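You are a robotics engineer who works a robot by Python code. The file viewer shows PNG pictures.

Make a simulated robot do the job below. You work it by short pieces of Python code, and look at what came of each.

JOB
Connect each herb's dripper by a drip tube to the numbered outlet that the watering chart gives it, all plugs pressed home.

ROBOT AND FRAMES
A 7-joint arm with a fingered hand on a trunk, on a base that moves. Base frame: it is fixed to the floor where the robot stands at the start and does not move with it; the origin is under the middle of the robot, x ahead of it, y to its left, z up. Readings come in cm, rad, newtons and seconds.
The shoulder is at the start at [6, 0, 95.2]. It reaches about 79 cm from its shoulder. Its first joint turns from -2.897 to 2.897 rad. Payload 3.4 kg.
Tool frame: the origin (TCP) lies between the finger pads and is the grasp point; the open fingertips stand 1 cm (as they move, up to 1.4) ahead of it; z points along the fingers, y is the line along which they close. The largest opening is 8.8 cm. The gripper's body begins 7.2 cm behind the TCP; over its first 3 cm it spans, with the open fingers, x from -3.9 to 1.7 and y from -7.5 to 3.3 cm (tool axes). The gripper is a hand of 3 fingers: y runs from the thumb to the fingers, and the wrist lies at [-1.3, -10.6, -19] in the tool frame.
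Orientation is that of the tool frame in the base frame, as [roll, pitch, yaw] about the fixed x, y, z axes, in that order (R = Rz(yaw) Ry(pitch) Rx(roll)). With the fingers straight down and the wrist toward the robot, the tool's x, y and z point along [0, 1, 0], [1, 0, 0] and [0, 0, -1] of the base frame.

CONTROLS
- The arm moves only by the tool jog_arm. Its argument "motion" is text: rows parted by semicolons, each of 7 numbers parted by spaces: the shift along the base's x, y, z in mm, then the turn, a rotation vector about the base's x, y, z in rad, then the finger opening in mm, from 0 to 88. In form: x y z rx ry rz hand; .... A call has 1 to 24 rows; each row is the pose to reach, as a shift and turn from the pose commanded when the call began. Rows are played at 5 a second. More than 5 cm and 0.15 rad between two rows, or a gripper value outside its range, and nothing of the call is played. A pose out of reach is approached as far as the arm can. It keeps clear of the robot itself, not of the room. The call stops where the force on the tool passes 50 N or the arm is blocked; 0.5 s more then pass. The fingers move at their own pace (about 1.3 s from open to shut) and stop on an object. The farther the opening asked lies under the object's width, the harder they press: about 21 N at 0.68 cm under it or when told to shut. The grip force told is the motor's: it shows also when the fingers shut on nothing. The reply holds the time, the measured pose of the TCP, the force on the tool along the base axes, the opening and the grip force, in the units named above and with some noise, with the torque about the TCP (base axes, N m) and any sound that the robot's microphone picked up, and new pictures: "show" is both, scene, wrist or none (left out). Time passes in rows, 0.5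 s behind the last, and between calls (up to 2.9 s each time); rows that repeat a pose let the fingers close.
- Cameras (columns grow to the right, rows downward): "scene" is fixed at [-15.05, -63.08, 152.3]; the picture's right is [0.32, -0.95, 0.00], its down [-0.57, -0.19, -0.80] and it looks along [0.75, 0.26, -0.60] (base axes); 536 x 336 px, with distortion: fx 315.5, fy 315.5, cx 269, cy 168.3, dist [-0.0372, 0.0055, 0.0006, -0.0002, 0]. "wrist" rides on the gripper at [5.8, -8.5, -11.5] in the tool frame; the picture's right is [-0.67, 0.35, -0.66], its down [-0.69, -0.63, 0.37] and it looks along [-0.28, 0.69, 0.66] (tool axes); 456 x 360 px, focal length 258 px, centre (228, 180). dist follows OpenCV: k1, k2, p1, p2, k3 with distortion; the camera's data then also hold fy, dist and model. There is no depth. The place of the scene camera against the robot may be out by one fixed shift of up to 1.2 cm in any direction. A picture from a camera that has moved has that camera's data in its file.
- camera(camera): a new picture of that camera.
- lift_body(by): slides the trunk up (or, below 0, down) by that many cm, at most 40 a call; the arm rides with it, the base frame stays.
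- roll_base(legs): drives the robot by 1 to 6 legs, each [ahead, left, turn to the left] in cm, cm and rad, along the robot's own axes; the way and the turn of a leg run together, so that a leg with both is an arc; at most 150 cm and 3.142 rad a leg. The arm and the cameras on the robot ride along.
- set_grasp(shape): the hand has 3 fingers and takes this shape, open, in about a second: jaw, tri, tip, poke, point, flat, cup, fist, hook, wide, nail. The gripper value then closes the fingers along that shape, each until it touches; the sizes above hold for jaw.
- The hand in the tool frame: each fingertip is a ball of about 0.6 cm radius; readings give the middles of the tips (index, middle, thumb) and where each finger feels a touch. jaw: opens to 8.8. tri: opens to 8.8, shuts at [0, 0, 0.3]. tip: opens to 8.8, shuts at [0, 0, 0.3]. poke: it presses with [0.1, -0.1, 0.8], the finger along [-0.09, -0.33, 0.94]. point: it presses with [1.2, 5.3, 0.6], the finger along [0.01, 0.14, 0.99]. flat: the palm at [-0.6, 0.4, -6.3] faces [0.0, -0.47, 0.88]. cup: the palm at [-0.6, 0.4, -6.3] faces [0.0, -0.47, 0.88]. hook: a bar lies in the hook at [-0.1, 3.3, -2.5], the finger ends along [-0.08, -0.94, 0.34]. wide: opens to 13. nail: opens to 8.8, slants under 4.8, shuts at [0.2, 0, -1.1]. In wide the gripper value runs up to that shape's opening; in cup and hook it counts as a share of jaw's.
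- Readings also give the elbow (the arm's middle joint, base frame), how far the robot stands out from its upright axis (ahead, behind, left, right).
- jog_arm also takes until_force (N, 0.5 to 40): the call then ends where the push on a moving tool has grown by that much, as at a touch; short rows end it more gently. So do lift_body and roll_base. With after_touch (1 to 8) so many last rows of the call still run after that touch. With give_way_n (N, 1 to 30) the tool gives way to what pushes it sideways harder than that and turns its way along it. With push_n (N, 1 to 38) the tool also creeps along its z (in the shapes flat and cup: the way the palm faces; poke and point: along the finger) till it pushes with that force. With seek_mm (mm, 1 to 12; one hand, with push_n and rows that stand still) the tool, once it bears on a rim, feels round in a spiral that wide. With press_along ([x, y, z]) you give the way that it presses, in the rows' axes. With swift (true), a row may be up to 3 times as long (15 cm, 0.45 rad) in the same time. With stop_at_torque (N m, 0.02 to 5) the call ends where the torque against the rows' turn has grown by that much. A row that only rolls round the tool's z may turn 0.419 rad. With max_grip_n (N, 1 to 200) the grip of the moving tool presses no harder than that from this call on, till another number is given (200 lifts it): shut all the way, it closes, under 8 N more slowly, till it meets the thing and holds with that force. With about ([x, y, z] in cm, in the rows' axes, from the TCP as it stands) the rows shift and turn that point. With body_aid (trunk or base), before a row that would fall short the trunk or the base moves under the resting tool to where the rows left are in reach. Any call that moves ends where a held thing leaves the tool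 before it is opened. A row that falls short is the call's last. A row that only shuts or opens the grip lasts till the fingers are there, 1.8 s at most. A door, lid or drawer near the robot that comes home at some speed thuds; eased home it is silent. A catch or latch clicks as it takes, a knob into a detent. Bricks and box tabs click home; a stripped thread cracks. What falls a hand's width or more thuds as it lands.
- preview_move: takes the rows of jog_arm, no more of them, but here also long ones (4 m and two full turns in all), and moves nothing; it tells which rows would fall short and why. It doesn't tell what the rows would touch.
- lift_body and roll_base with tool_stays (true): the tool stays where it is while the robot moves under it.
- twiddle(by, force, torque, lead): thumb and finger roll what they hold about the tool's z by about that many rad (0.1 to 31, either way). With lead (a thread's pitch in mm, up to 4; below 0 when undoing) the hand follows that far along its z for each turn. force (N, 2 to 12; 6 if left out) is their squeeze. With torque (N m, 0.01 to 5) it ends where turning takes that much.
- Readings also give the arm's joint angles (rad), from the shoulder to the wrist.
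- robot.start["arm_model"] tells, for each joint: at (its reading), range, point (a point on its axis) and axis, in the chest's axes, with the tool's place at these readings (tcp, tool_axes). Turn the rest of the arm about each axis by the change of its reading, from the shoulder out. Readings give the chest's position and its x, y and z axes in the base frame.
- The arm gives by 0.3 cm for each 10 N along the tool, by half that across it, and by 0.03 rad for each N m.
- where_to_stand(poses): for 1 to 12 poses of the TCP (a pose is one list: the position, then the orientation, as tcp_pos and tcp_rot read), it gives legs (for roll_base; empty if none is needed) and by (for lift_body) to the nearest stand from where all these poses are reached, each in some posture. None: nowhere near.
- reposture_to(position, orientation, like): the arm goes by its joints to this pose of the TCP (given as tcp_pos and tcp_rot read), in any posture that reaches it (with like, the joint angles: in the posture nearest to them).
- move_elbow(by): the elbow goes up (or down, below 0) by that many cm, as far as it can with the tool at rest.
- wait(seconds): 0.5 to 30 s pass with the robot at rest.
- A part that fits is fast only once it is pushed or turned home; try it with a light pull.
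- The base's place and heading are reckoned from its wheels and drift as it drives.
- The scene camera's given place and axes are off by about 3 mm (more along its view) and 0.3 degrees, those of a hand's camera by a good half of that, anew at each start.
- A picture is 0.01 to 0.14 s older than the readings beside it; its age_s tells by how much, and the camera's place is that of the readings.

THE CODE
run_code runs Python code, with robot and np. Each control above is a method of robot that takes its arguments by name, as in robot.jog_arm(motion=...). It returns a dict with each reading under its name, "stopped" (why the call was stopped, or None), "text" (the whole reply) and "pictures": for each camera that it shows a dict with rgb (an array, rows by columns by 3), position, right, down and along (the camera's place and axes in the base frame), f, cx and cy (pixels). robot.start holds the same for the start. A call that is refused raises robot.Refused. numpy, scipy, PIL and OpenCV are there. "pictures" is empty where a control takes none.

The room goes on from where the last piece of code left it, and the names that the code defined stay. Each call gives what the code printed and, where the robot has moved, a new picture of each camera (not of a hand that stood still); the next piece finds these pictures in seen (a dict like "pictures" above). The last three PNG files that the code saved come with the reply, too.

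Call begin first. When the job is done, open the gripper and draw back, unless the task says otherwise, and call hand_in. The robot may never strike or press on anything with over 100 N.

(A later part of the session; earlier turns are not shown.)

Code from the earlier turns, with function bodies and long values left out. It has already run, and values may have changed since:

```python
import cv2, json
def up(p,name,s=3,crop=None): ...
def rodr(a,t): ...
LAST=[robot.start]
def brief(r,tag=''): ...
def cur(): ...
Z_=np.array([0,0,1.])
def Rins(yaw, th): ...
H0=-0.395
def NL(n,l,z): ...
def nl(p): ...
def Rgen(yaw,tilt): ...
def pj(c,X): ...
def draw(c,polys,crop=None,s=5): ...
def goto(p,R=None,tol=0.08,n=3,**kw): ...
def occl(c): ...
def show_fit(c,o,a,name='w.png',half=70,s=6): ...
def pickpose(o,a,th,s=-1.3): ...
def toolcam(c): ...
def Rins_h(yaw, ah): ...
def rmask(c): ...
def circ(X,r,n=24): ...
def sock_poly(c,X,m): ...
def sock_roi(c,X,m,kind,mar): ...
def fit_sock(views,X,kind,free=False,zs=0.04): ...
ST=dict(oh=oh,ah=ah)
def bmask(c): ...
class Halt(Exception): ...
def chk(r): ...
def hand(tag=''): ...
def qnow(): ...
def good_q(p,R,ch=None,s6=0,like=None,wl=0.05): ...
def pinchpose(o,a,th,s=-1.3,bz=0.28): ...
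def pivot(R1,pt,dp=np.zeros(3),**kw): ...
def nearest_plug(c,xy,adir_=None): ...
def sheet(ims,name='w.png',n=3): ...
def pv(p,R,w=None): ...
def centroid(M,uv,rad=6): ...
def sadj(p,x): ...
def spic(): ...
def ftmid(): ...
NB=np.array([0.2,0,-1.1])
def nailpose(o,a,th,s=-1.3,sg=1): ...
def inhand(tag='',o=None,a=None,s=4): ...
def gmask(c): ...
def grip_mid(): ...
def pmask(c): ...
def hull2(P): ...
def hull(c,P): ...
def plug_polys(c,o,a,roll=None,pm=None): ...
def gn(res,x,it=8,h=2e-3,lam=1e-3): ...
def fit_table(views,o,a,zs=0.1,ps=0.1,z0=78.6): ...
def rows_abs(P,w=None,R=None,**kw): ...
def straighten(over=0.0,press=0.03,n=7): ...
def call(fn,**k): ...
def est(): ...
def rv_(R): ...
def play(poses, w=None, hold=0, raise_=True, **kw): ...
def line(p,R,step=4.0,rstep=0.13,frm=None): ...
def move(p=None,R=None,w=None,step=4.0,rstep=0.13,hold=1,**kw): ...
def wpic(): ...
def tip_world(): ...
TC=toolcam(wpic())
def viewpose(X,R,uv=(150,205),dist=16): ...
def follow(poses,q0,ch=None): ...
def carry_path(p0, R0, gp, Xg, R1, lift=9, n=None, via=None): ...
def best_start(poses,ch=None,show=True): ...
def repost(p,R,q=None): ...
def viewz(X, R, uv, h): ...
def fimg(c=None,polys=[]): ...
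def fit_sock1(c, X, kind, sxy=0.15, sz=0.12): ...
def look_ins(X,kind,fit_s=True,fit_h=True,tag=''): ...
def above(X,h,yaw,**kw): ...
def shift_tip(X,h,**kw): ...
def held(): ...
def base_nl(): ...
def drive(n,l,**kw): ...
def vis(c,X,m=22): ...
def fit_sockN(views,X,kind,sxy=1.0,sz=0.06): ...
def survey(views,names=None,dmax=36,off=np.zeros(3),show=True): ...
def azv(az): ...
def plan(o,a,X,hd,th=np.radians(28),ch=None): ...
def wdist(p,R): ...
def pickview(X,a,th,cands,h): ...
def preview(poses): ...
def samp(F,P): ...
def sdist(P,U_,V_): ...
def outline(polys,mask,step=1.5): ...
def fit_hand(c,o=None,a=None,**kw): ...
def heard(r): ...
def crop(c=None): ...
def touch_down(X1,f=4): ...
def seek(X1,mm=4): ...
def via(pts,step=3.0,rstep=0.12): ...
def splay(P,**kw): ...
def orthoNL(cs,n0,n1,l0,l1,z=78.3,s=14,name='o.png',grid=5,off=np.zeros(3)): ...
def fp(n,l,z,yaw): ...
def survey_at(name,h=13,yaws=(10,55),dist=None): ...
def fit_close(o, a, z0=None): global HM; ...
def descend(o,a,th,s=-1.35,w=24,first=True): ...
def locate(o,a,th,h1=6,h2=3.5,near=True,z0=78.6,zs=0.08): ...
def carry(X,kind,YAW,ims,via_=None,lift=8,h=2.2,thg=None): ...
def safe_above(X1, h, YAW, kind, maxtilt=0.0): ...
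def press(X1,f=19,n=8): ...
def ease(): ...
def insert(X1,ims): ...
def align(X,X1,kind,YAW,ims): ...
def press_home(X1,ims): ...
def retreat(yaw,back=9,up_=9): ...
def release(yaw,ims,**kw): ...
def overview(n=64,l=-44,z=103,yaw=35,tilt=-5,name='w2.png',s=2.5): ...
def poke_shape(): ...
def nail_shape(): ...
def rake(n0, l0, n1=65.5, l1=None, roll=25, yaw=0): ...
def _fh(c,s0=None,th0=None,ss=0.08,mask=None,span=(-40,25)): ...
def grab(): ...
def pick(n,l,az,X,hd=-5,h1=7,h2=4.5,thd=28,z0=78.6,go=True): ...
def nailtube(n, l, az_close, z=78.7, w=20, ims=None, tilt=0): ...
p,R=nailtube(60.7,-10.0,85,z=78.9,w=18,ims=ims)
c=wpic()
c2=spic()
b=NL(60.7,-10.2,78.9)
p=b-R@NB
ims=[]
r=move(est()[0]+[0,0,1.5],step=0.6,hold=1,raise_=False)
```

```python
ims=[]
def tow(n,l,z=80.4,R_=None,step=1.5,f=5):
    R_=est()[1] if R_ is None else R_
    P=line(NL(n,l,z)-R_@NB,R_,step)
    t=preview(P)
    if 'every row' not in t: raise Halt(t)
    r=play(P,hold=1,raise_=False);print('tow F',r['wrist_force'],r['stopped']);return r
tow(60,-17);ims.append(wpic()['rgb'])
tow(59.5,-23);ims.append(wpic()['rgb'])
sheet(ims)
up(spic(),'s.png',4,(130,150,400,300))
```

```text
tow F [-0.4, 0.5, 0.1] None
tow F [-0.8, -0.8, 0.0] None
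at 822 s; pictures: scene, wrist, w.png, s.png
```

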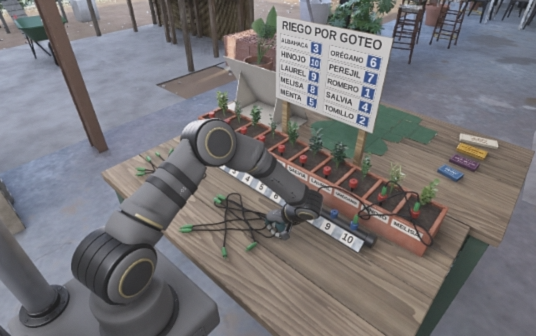

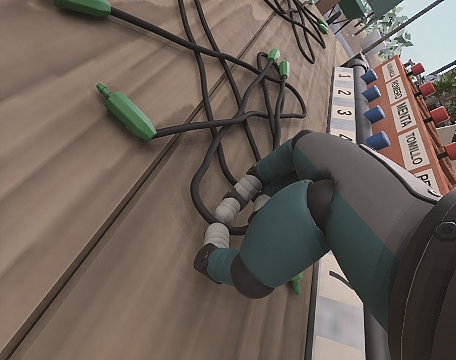

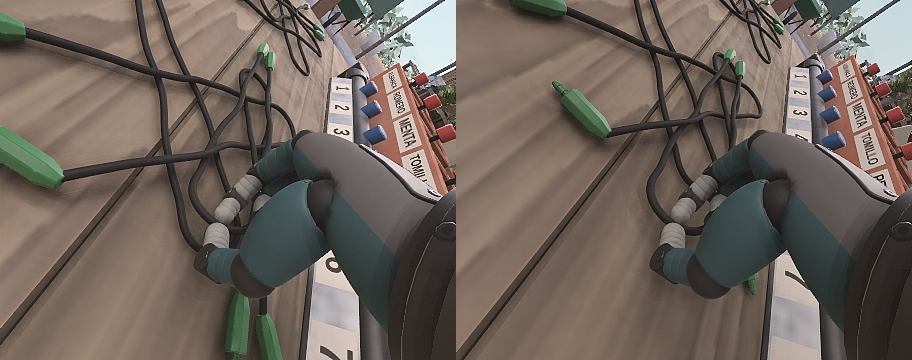

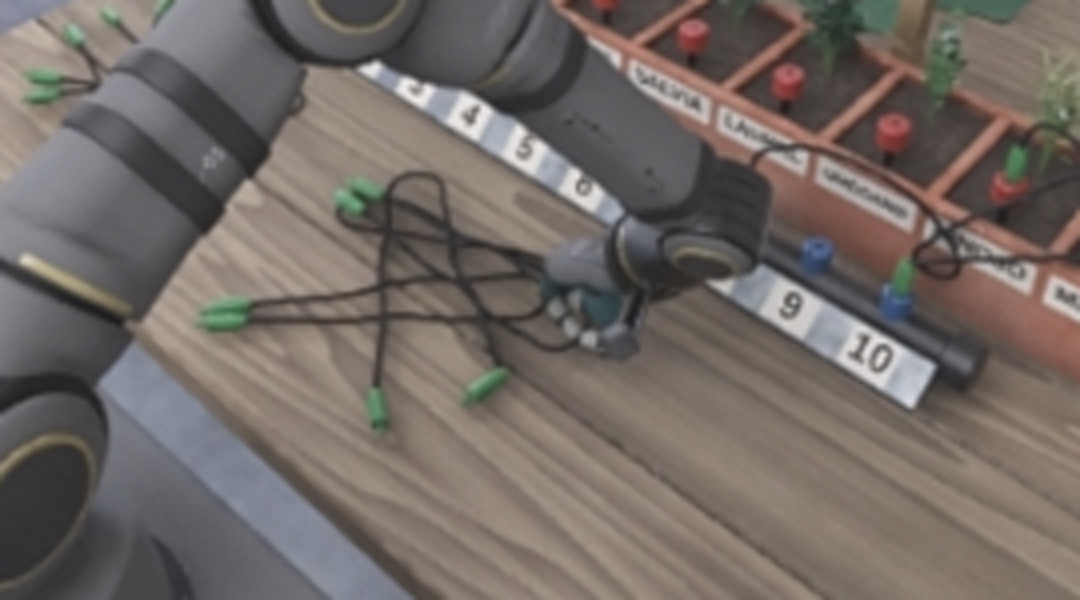

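```python
ims=[]
tow(59,-30,81);ims.append(wpic()['rgb'])
tow(58,-37,81);ims.append(wpic()['rgb'])
sheet(ims)
up(spic(),'s.png',4,(130,150,400,300))
```

```text
tow F [0.3, 1.5, 0.2] None
tow F [0.2, 0.4, -0.8] None
at 826 s; pictures: scene, wrist, w.png, s.png
```

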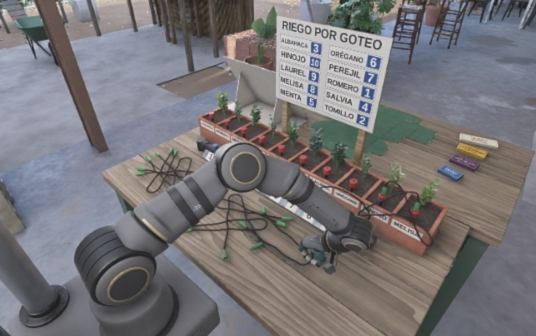

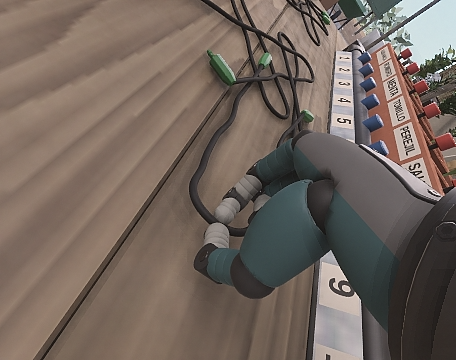

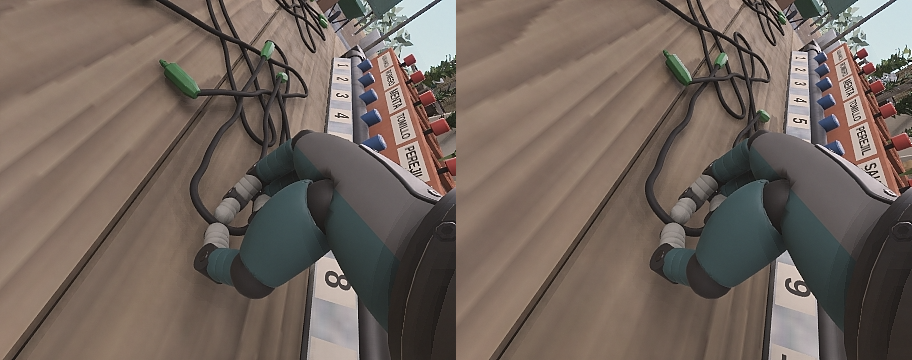

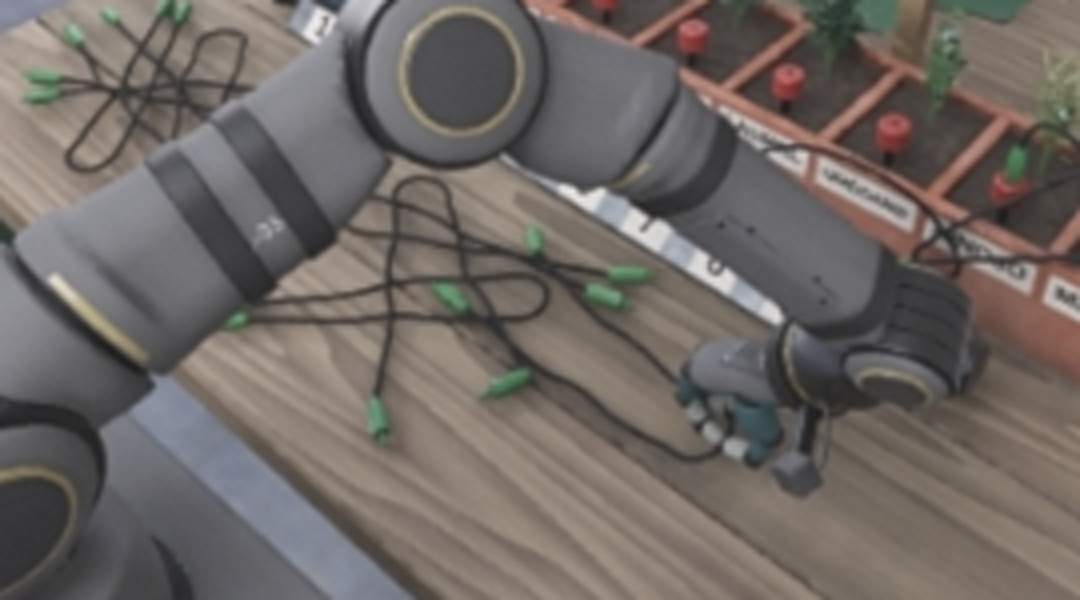

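```python
ims=[]
tow(57,-43,81);ims.append(wpic()['rgb'])
tow(55,-49,81);ims.append(wpic()['rgb'])
sheet(ims)
up(spic(),'s.png',4,(130,150,400,336))
```

```text
tow F [0.1, -0.5, 0.4] None
tow F [0.4, 0.1, -0.3] None
at 830 s; pictures: scene, wrist, w.png, s.png
```

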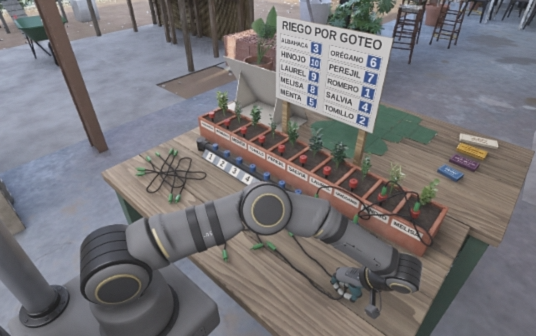

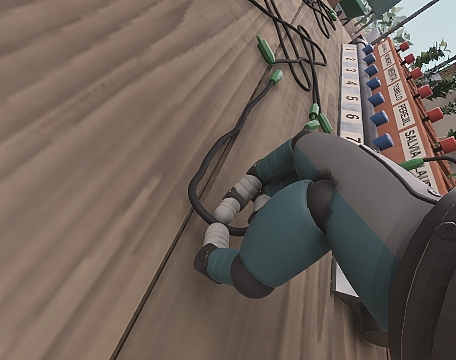

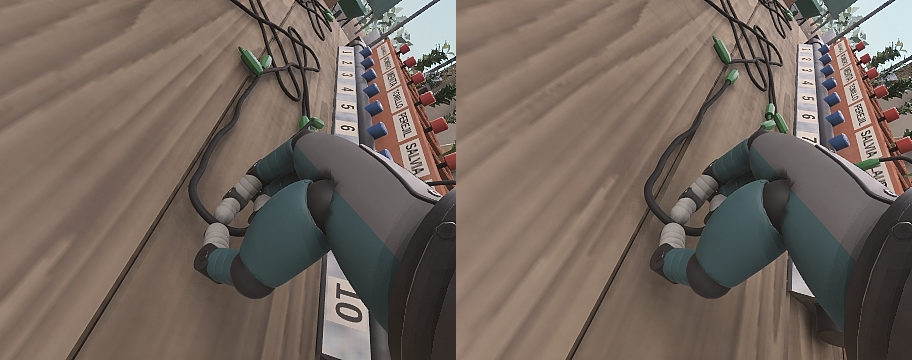

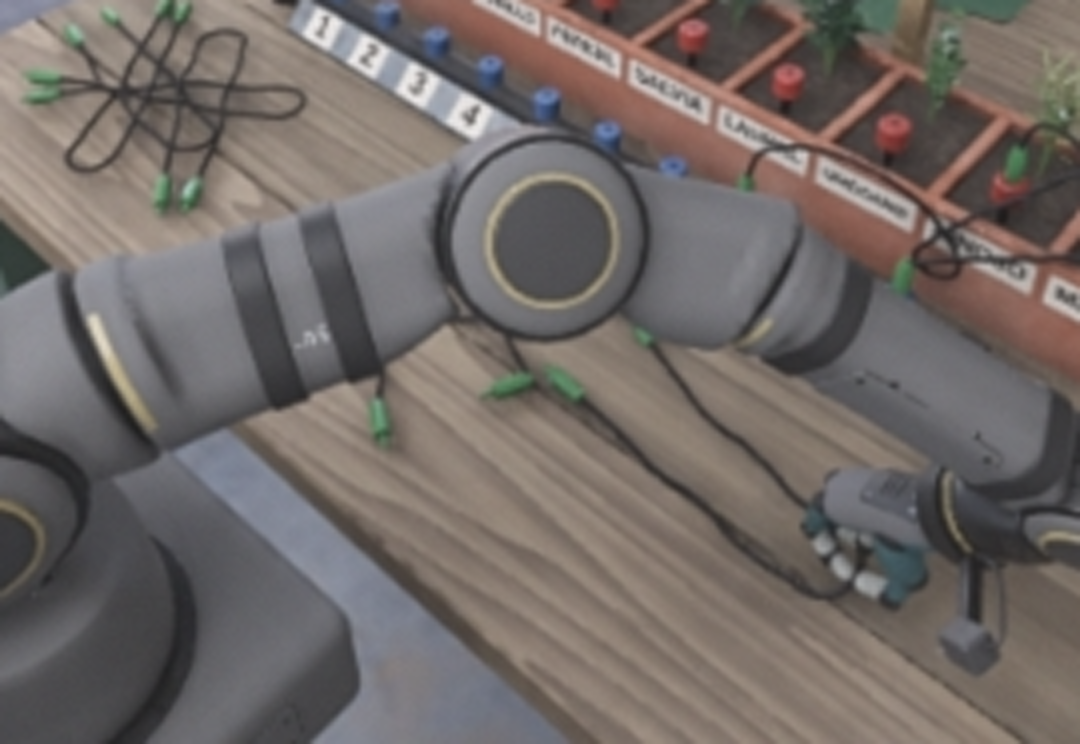

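```python
tow(55,-58,80.5)
tow(55,-58,79.3)
r=move(w=20,hold=3);hand('open')
move(est()[0]+[0,0,8])
c=overview(56,-36,100)
```

```text
Traceback (most recent call last):
  File "code119", line 1, in <module>
    tow(55,-58,80.5)
    ~~~^^^^^^^^^^^^^
  File "code116", line 6, in tow
    if 'every row' not in t: raise Halt(t)
                             ^^^^^^^^^^^^^
Halt: would fall short: row 6, 7 (row 6: the arm is stretched; short by 1.4 cm and 0.0 rad; no clear posture reaches the last pose from here; it does with the base 0.0 cm ahead and -10.0 to the left; it does with the tool turned by [-0.471, 0.244, 0.0] rad about the base axes; with body_aid the robot looks for a place from which the rows are in reach)
at 830 s; pictures: scene, wrist
```

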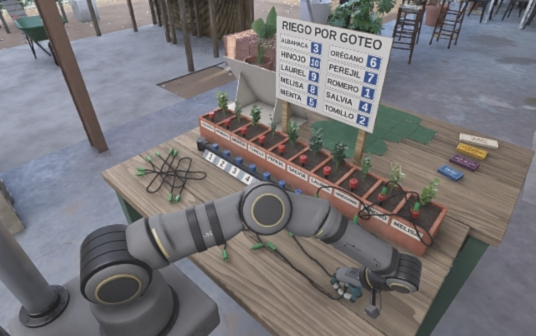

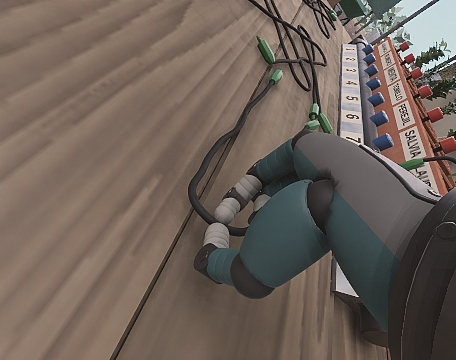

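```python
tow(51,-57,80.5,R_=Rgen(65,0))
tow(51,-57,79.3)
r=move(w=20,hold=3);hand('open')
move(est()[0]+[0,0,8])
c=overview(56,-34,100)
```

```text
tow F [0.0, 0.8, 0.6] None
tow F [0.1, 0.3, 0.1] None
open z 78.31 w 1.97 g 0.0 tips [[0.2, 1.61, -1.01], [-0.69, -0.41, -3.98], [0.21, -1.71, -1.14]] touch None mF [0.06, -0.01, -0.06]
[ 65.48 -21.58  78.65] az 1 423 len 5.5
[ 53.37 -21.69  78.65] az 155 432 len 4.1
[ 60.26 -34.08  78.65] az 42 593 len 5.0
at 838 s; pictures: scene, wrist, w2.png
```

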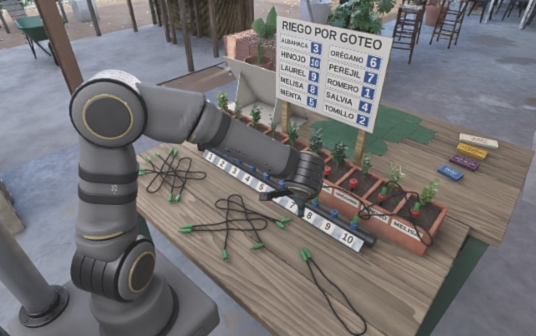

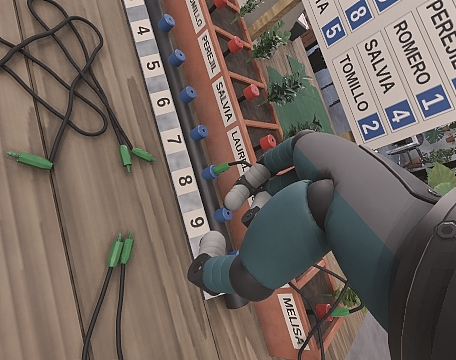

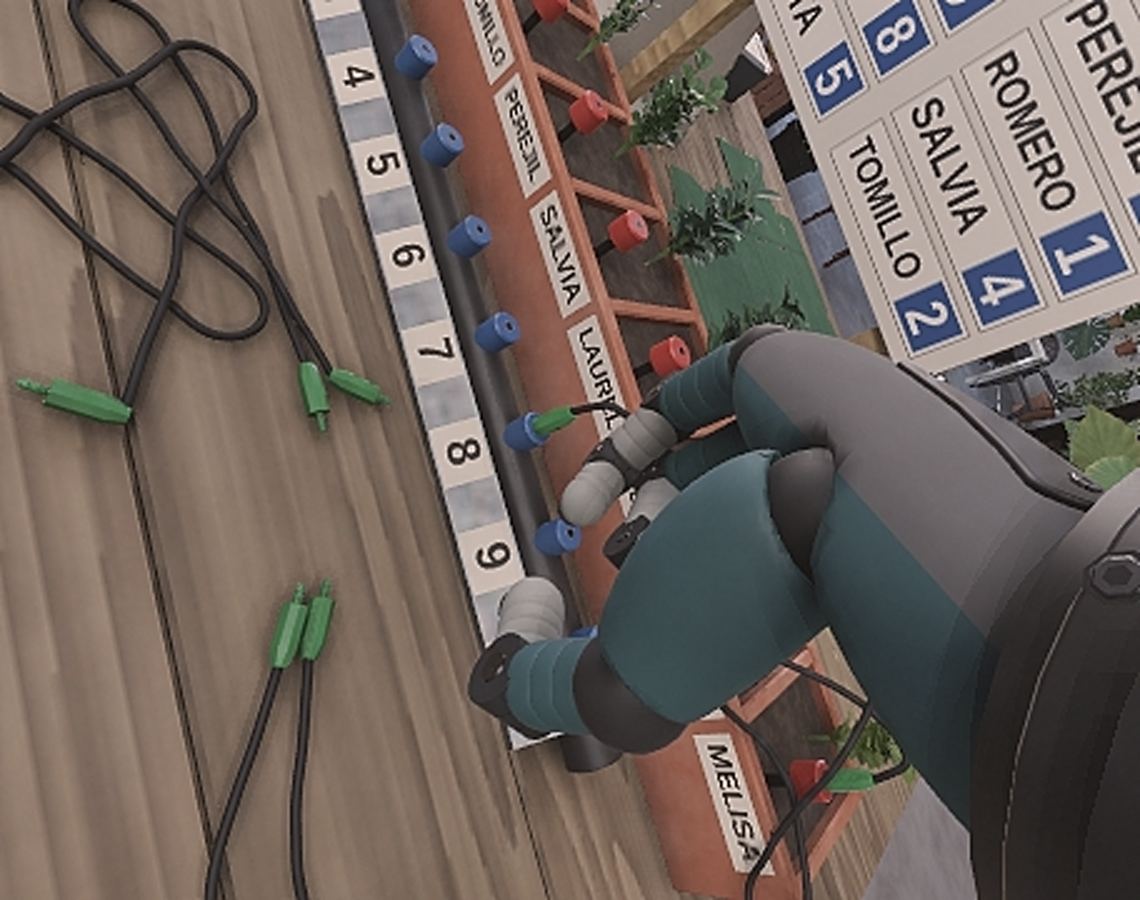

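```python
o=orthoNL([c],42,72,-52,-12,z=78.35,s=22,name='o.png')
```

```text
at 838 s; pictures: o.png
```

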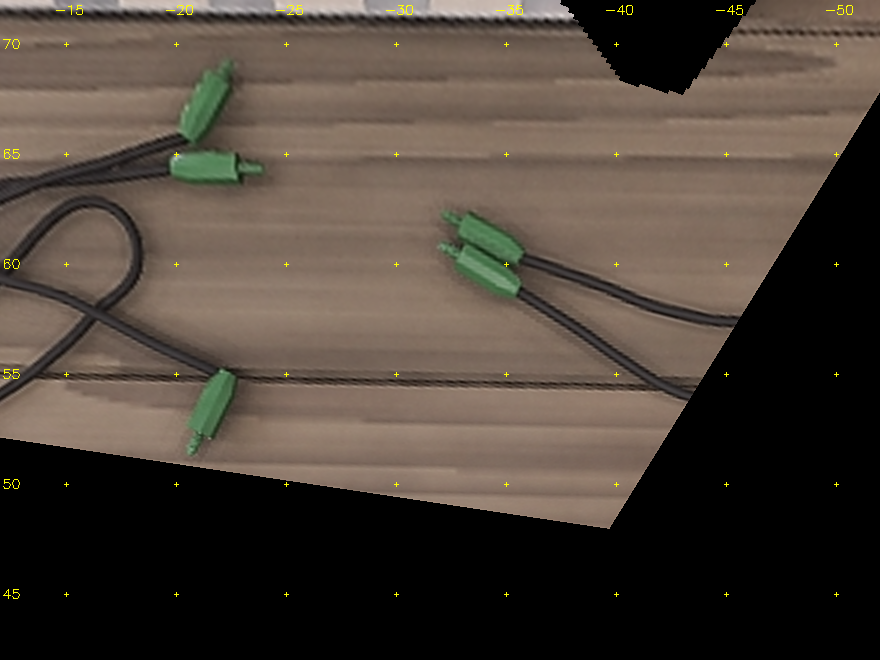

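```python
ims=[]
p,R=nailtube(55.7,-40.5,-28,z=78.65,w=13,ims=ims)
move(p+[0,0,1.0],R,step=1.5);ims.append(cv2.resize(fimg(),(520,440)))
sheet(ims);print(qnow())
```

```text
[-0.36  0.98 -0.8   2.17 -0.63 -0.56  1.2 ]
at 843 s; pictures: scene, wrist, w.png
```

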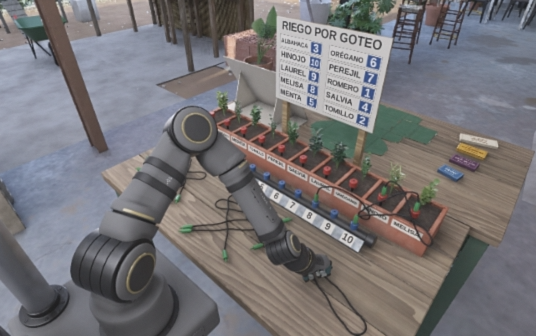

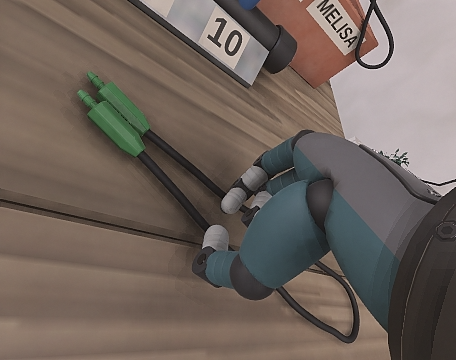

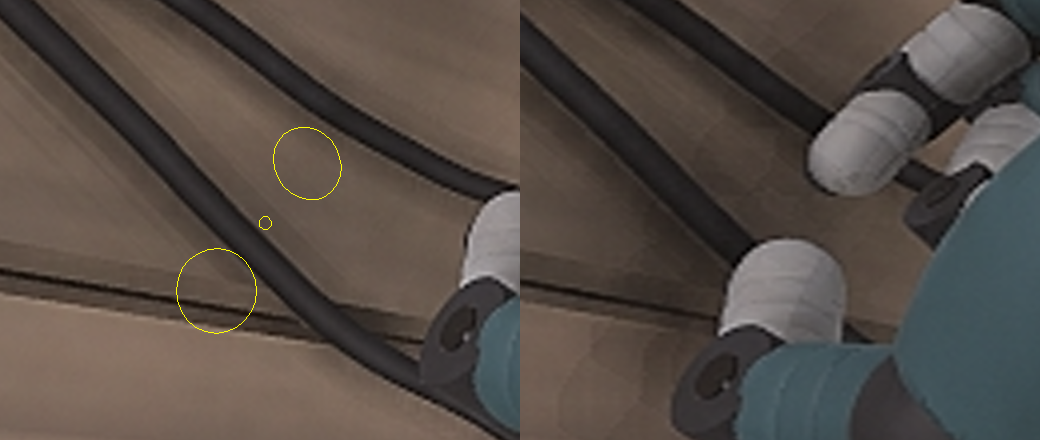

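```python
ims=[]
def pinch(p,R,ims,lift=1.0):
    r=play(line(p+[0,0,-0.3],R,0.12),until_force=2,raise_=False)
    r=move(w=0,hold=5,max_grip_n=5,push_n=2,press_along=[0,0,-1]);hand('shut');ims.append(fimg())
    r=move(est()[0]+[0,0,lift],step=0.6,hold=1,raise_=False);hand('lift');ims.append(fimg())
def drop(z=78.9,w=16,up_=6):
    p,R=est();p=p.copy();p[2]=z-(R@NB)[2]
    play(line(p,R,0.6),until_force=3,raise_=False);move(w=w,hold=2);move(est()[0]+[0,0,up_])
pinch(p,R,ims)
tow(50.5,-39.5,79.6,R_=Rgen(15,0));ims.append(fimg())
drop()
c=overview(54,-36,98);sheet(ims)
```

```text
shut z 77.60 w 0.01 g 5.2 tips [[0.28, 0.52, -0.91], [-0.68, -0.33, -4.84], [0.2, -0.72, -1.07]] touch None mF [0.27, 0.02, 2.15]
lift z 78.66 w 0.01 g 5.2 tips [[0.28, 0.52, -0.91], [-0.75, -0.22, -4.8], [0.2, -0.72, -1.07]] touch None mF None
tow F [0.1, -0.9, -0.7] None
[ 65.33 -21.69  78.65] az 2 410 len 5.5
[ 53.26 -21.82  78.65] az 156 415 len 4.2
[ 52.27 -32.24  78.65] az 83 461 len 4.2
[ 60.51 -34.03  78.65] az 42 258 len 4.1
at 856 s; pictures: scene, wrist, w2.png, w.png
```

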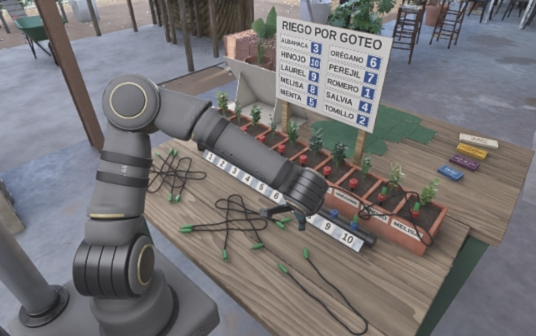

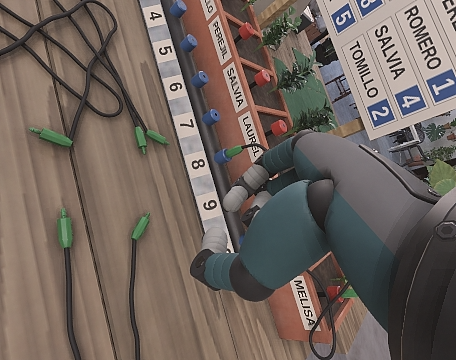

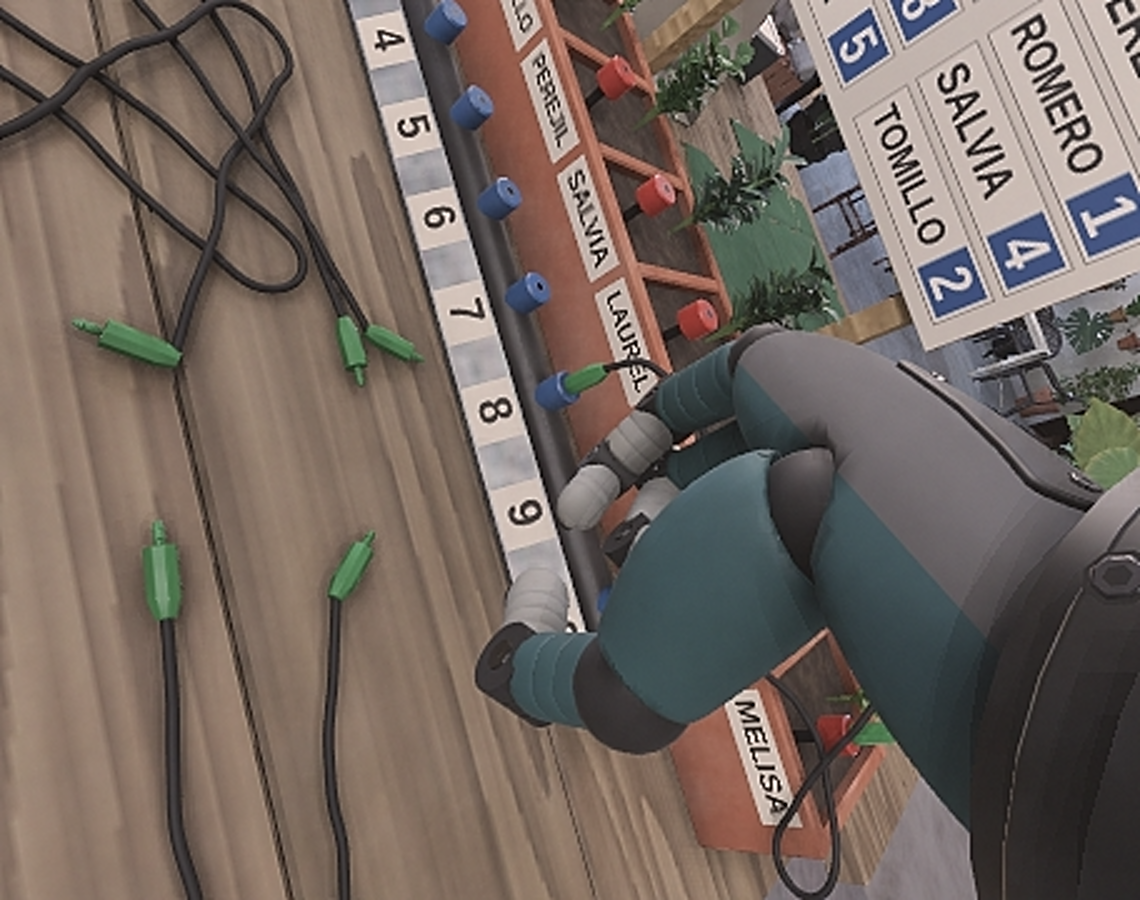

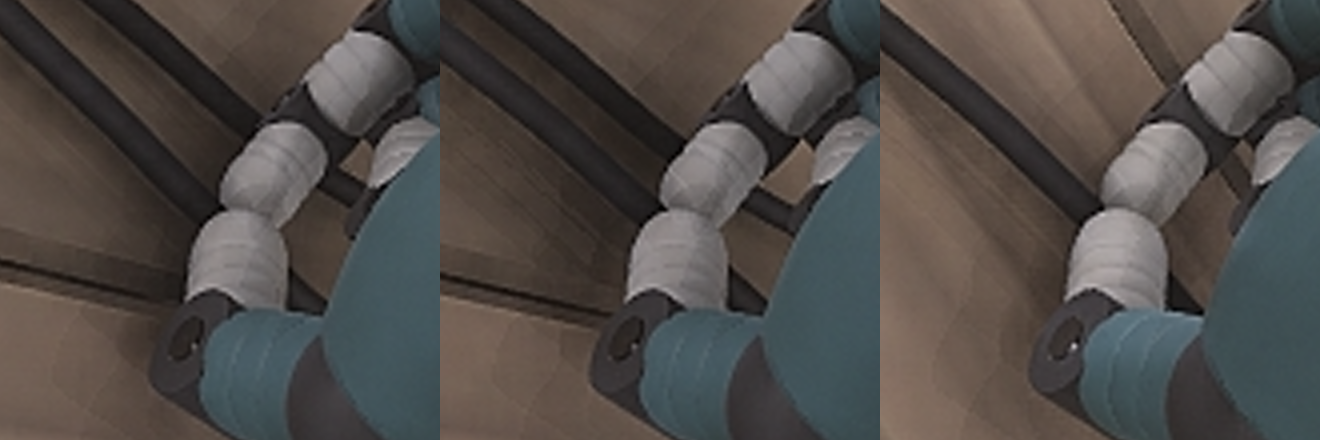

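```python
S,ims0=survey_at('o9',h=13,yaws=(10,55)); X=S['o9'][0]; YAW=H0+np.radians(-5)
ims=pick(52.3,-32.2,83,X)
sheet(ims+[cv2.resize(i,(520,440)) for i in ims0])
```

```text
o7 2 [ 75.66 -19.68  84.11] d [-0.1  -0.02  0.01] e 0.077 r 1.07
d7 2 [ 85.09 -24.05  90.36] d [-0.23 -0.04  0.01] e 0.042 r 1.20
o8 2 [ 75.32 -26.67  84.1 ] d [-0.32 -0.01  0.  ] e 0.104 r 1.07
d8 1 [ 85.06 -33.94  90.35] d [-0.09 -0.06  0.  ] e 0.020 r 1.20
o9 2 [ 75.36 -33.64  84.11] d [-0.16  0.04  0.01] e 0.093 r 1.07
o10 2 [ 75.12 -40.61  84.1 ] d [-0.28  0.08  0.  ] e 0.106 r 1.07
plan 0.26767666665008605 [ 0.58  0.67 -0.05  2.27 -1.25 -0.74  1.  ] (np.float64(0.29), np.float64(0.22), array([ 0.45,  1.11,  0.02,  1.43, -1.32, -0.99, -0.7 ]))
now [-0.16  1.04 -1.07  1.28 -1.53 -1.34  1.03]
plug [ 52.43 -31.04  78.54] az 84 pitch 0.03 e 0.024
close fit d [0.1  0.31 0.  ] e 0.011
down: tips z 78.70 touch [None, [-0.93, 0.02, -2.02], None] F [0.3, -0.2, 0.7] True
every row is in reach
at 869 s; pictures: scene, wrist, w.png
```

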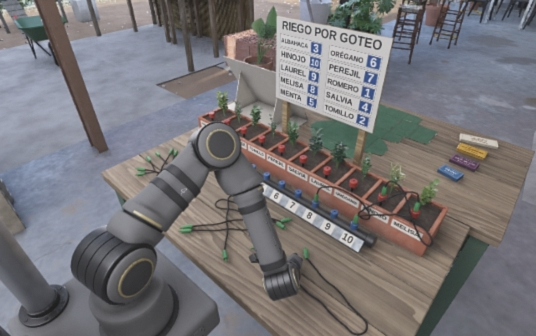

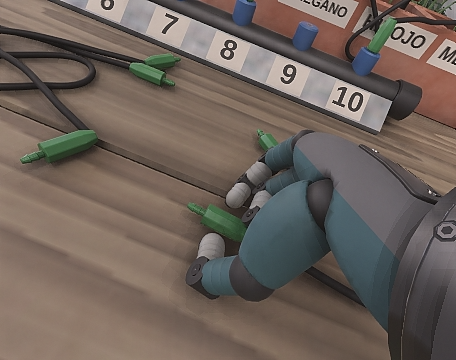

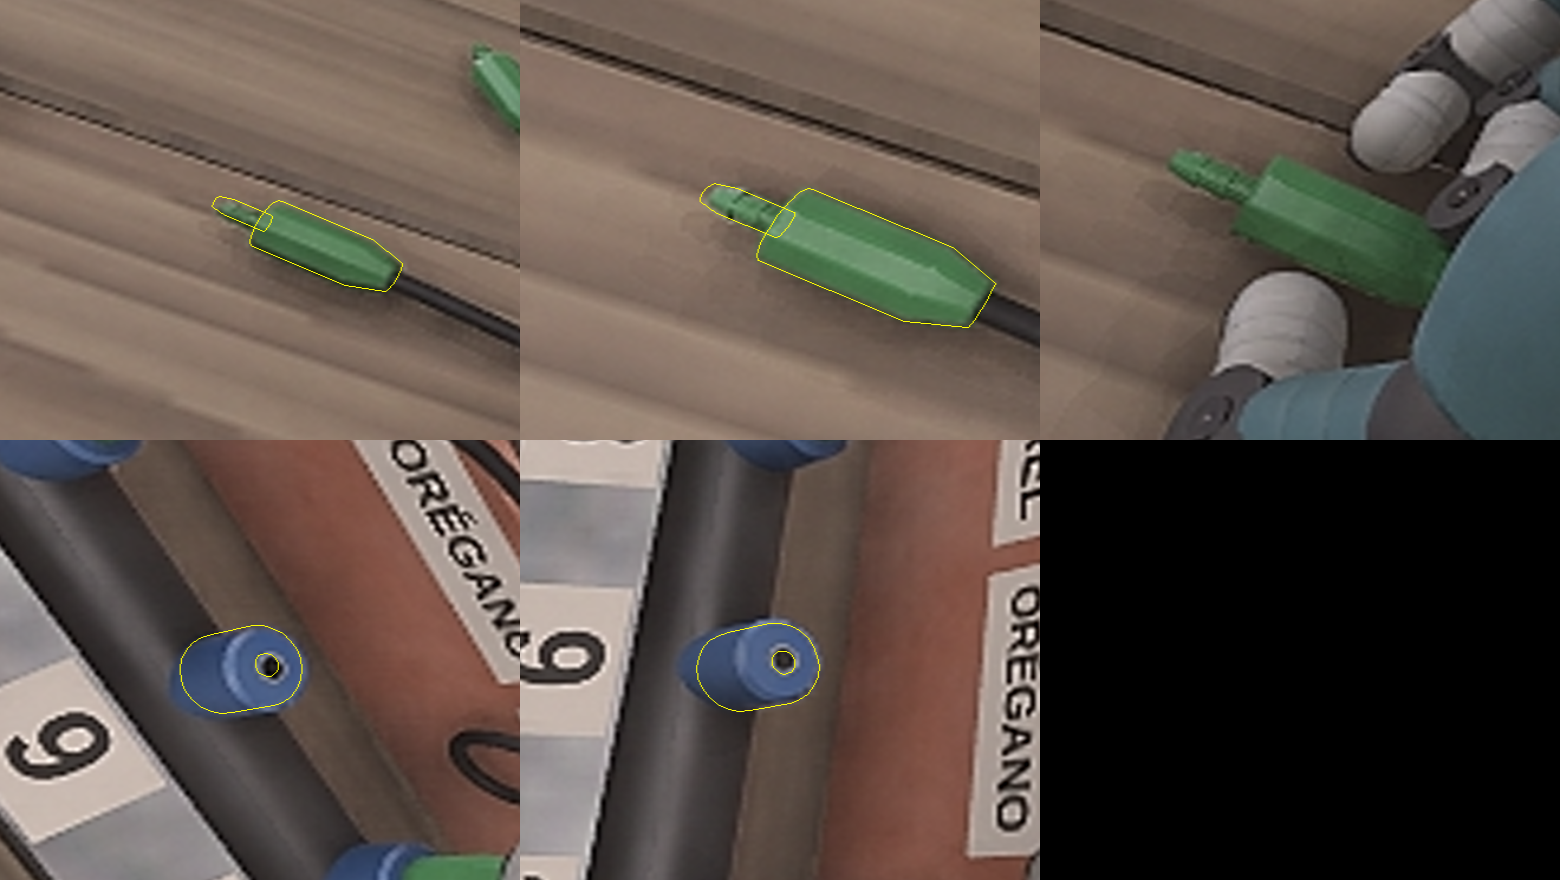

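```python
ims=[]
try:
    ims.append(grab()); X1=carry(X,'o',YAW,ims,lift=8,h=2.2)
    X2=align(X,X1,'o',YAW,ims); dep=touch_down(X2,4.5);ims.append(crop())
finally: sheet(ims)
```

```text
shut w 0.72 g 5.0 [[0.27, 0.38, -1.01], None, [0.2, -0.84, -1.12]]
lift th 24.7 ay 0.03 e 0.159 off 0.07 s -1.15 w 0.46 g 13.3 tip px [185.52 203.04]
 t879 th -3.3 ay -0.03 e 0.442 s -0.93| dsock [-0.08  0.08 -0.06] 0.02 | tip-sock [-0.83 -0.25  2.74] tilt [-0.48 -0.02] w 0.39 g 11.7
camera low, lean 0.24
Traceback (most recent call last):
  File "code96", line 25, in align
    r=safe_above(X1,0.55,YAW,kind);X2,im=look_ins((X+X1)/2,kind);ims.append(im)
  File "code95", line 39, in safe_above
    return move(X1+h*Z_-R@(ST['oh']+1.2*ST['ah']),R,step=1.5)
  File "code57", line 37, in move
    return play(line(p,R,step,rstep),w,hold,**kw)
  File "code57", line 29, in play
    if r['stopped'] and raise_: raise Halt(r['stopped'])
                                ^^^^^^^^^^^^^^^^^^^^^^^^
Halt: stopped in row 7: the force on the tool passed its limit at 74 N (the readings are from after the stop); the commanded pose is now the measured one
at 881 s; hardest force stop 74 N; pictures: scene, wrist, w.png
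```

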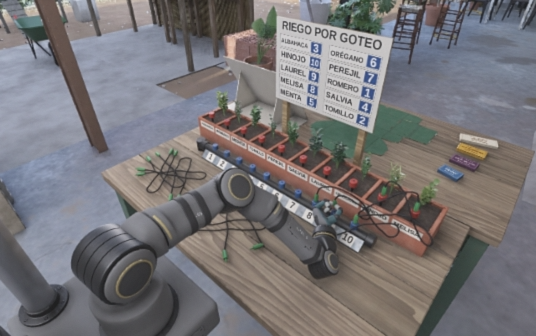

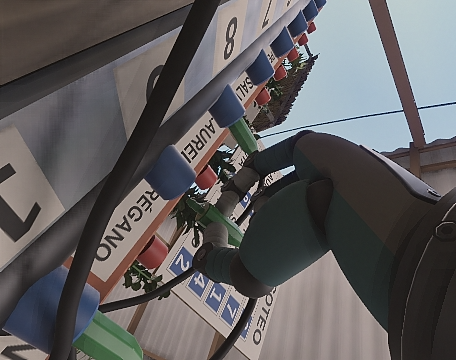

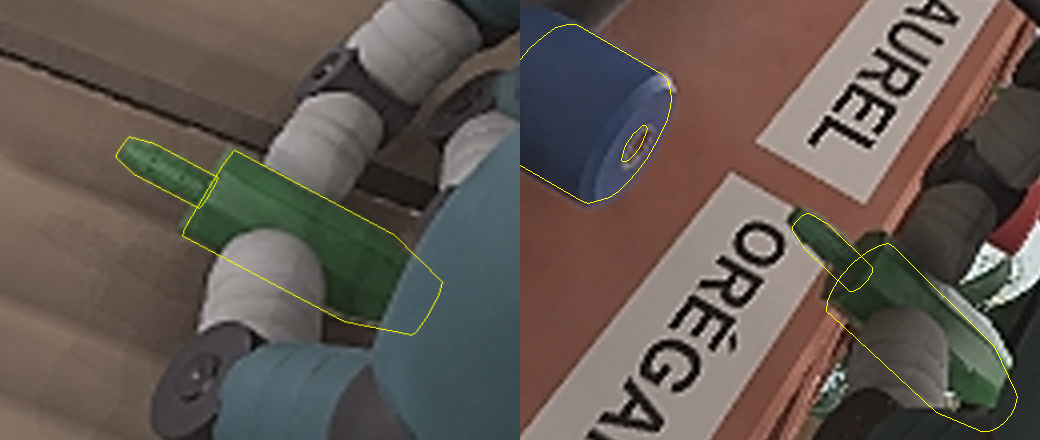

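```python
print(LAST[0]['text'])
p,R=cur();print('tcp',nl(p),'z axis',nl(R[:,2]),'x',nl(R[:,0]))
print('cam',nl(p+R@TC['position']),'wrist',nl(p+R@np.array([-1.3,-10.6,-19])))
print(ST['ah'],ST['oh'])
up(spic(),'s.png',4,(200,150,440,320))
```

```text
time_s: 881.0
tcp_pos: [57.03, -59.81, 87.68]
tcp_rot: [0.048, 1.394, -0.443]
wrist_force: [0.1, 0.3, 1.2]
moment: [0.02, 0.19, -0.05]
width: 0.36
grip_force: 12.1
shape: nail
fingertips: [[0.52, 0.68, -1.0], [-0.8, -0.17, -4.96], [0.28, -1.11, -1.12]]
touch: [[0.45, 0.41, -0.71], -, [0.25, -0.78, -0.79]]
joint angles: [-0.105, 1.552, -0.738, 1.37, -0.236, -1.768, -0.894]
elbow: [31.53, -38.15, 107.37]
joints allow a turn about the tool's z of: [6.283, -2.269]
trunk travel left (down, up): [-56.7, 2.3]
robot x, y, heading: [1.5, -26.55, -0.388]
stands out: [64.2, 27.6, 27.8, 27.1]
chest position: [1.46, -26.49, 109.44]
chest axes: [[0.9255, -0.3789, 0.0002], [0.3789, 0.9255, -0.0004], [0.0, 0.0004, 1.0]]
stops so far: 1, the hardest at 74 N
stopped in row 7: the force on the tool passed its limit at 74 N (the readings are from after the stop); the commanded pose is now the measured one
tcp [ 75.67 -33.25  87.68] z axis [ 0.98 -0.09  0.18] x [ 0.18 -0.01 -0.98]
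cam [ 64.3  -40.87  79.87] wrist [ 55.81 -41.99  85.53]
[ 1.   -0.03 -0.06] [ 1.35 -0.33 -0.88]
at 884 s; pictures: s.png
```

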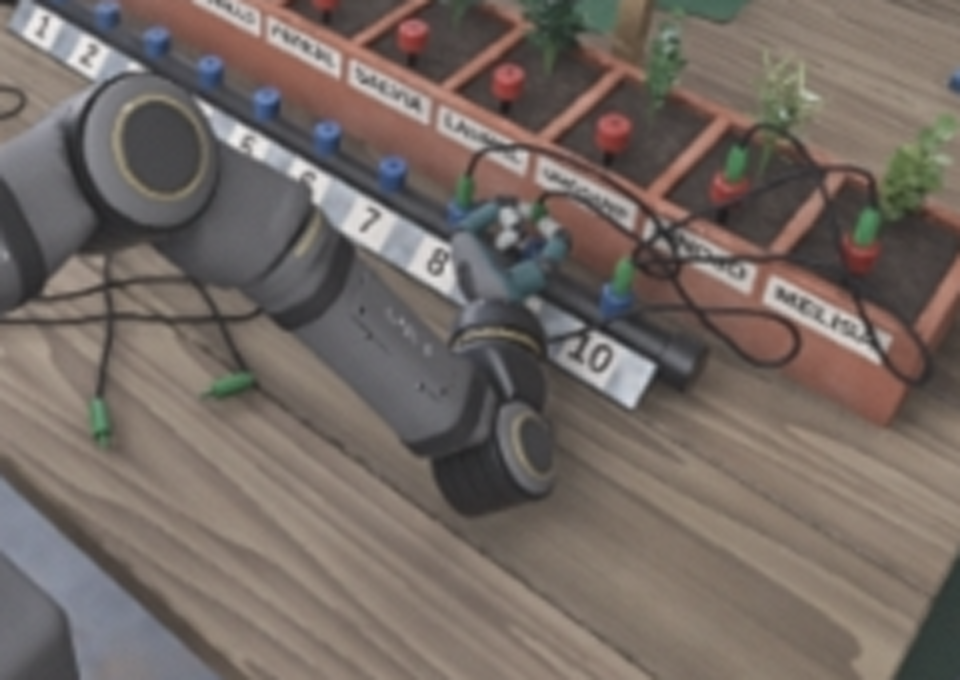

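```python
def clear_z(P):
    # height of the ground under point P (table, manifold, planter), with a margin round it
    q=nl(P);z=78.0
    if -48<q[1]<31 and 69.5<q[0]<81: z=82.0 if q[0]<72.5 else 84.2
    if -62<q[1]<44 and 79.3<q[0]<101: z=87.2
    return z
def guard(poses):
    p0,R0=est()
    for pt,m,name in [(TC['position'],2.9,'camera'),(np.array([-1.3,-10.6,-19.]),7.0,'wrist')]:
        c0=p0+R0@pt;g0=c0[2]-clear_z(c0)
        for p,R in poses:
            c_=p+R@pt;g=c_[2]-clear_z(c_)
            if g<m and g<g0-0.05: raise Halt('guard: %s would be %.1f over the ground at %s'%(name,g,nl(c_)))
_play0=globals().get('_play0') or play
def play(poses,w=None,hold=0,raise_=True,**kw):
    poses=list(poses);guard(poses);return _play0(poses,w,hold,raise_,**kw)
def safe_above(X1,h,YAW,kind,maxtilt=0.0):
    gp=ST['oh']+1.2*ST['ah'];R=Rins_h(YAW,ST['ah']);an=0
    lim=81.3 if kind=='o' else 86.5
    while (X1-1.3*Z_-R@gp+R@TC['position'])[2]<lim and an<0.5:
        R=rodr(R[:,1],0.02)@R;an+=0.02
    if an: print('camera low, lean %.2f'%an)
    return move(X1+h*Z_-R@gp,R,step=1.5,rstep=0.07)
ims=[]
gp=ST['oh']+1.2*ST['ah'];R=Rins(YAW,np.radians(10))
move(X+2.0*Z_-R@gp,R,step=1.0,rstep=0.06)
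X1,im=look_ins(X,'o');ims.append(im);X1,im=look_ins(X,'o');ims.append(im);hand();sheet(ims)
```

```text
t889 th 7.5 ay -0.04 e 0.472 s -0.75| dsock [-0.1   0.14 -0.12] 0.01 | tip-sock [ 0.59 -0.08  2.36] tilt [-0.04 -0.03] w 0.43 g 13.2
 t889 th 5.7 ay -0.04 e 0.514 s -0.57| dsock [-0.08  0.13 -0.01] 0.01 | tip-sock [ 0.53 -0.09  2.43] tilt [-0.07 -0.03] w 0.43 g 13.2
 z 88.39 w 0.43 g 13.2 tips [[0.37, 0.71, -0.94], [-0.8, -0.17, -4.96], [0.18, -1.23, -1.04]] touch [[-0.02, 0.27, -0.58], None, [0.03, -0.85, -0.81]] mF None
at 890 s; pictures: scene, wrist, w.png
```

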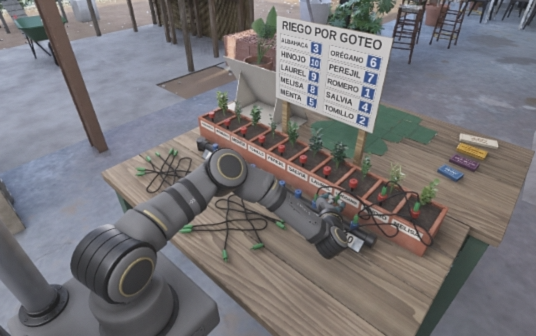

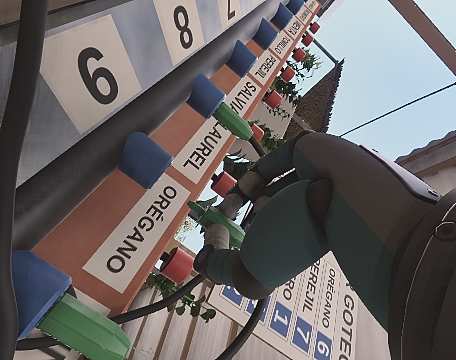

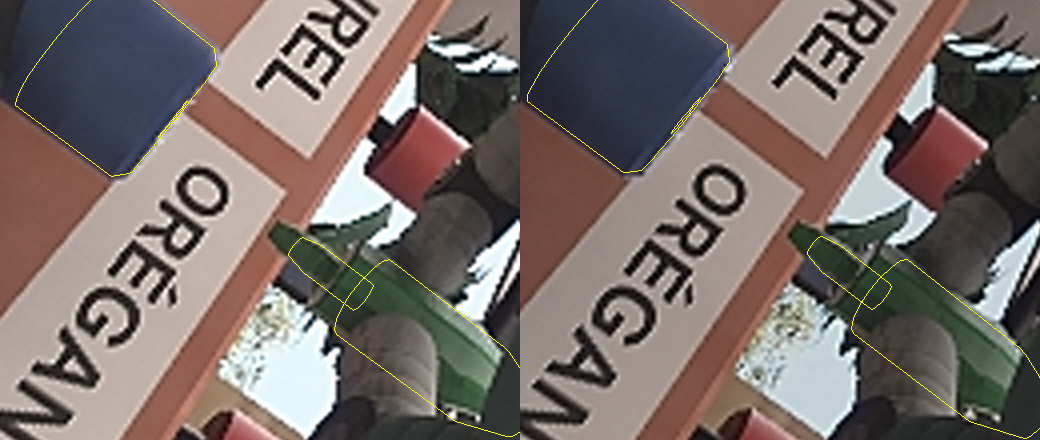

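```python
move(est()[0]+[0,0,-1.0],step=0.5)
c=wpic();m=gmask(c)
a=cv2.resize(c['rgb'][160:270,150:280],None,fx=6,fy=6,interpolation=cv2.INTER_CUBIC);a=np.clip(a*1.8,0,255).astype(np.uint8)
b=cv2.resize((np.clip(m,0,1)*255).astype(np.uint8)[160:270,150:280],None,fx=6,fy=6,interpolation=cv2.INTER_NEAREST)
sheet([a,np.dstack([b]*3)]);hand()
```

```text
 z 87.52 w 0.43 g 6.4 tips [[0.37, 0.71, -0.94], [-0.8, -0.17, -4.96], [0.16, -1.25, -1.03]] touch [[0.12, 0.31, -0.69], None, [-0.02, -0.84, -0.75]] mF None
at 893 s; pictures: scene, wrist, w.png
```

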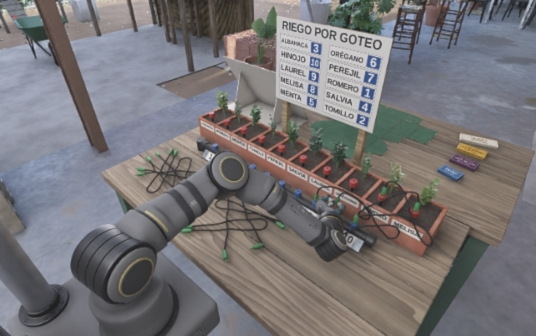

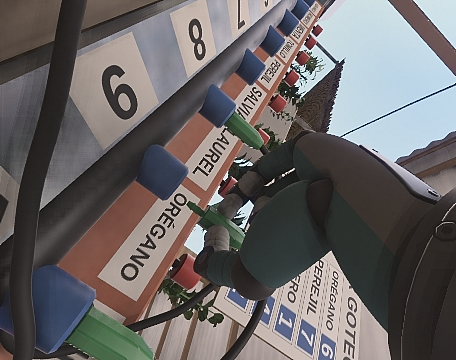

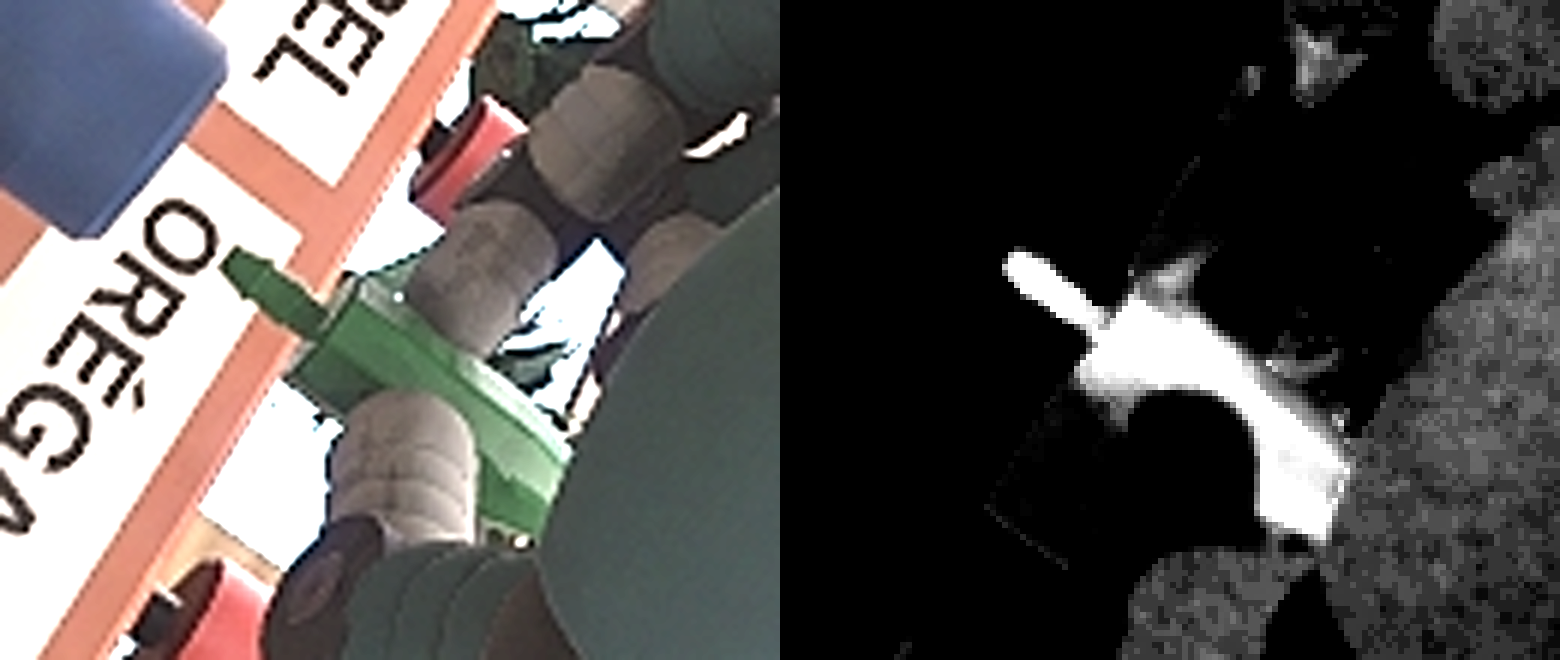

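```python
ST['s']=1.3;ST['ah']=np.array([np.cos(0.2),0,np.sin(0.2)])
ims=[];X1,im=look_ins(X,'o');ims.append(im);print(ST['oh'],ST['ah'],ST['s'],grip_mid());sheet(ims)
```

```text
 t893 th 8.2 ay -0.02 e 0.464 s -1.00| dsock [-0.   -0.01 -0.04] 0.01 | tip-sock [ 0.66 -0.06  1.07] tilt [-0.02 -0.01] w 0.43 g 6.4
[ 1.22 -0.42 -0.58] [ 0.99 -0.02  0.14] 1.092476408359643 (array([ 0.16, -0.27, -0.85]), array([0.05, 1.  , 0.02]))
at 893 s; pictures: w.png
```

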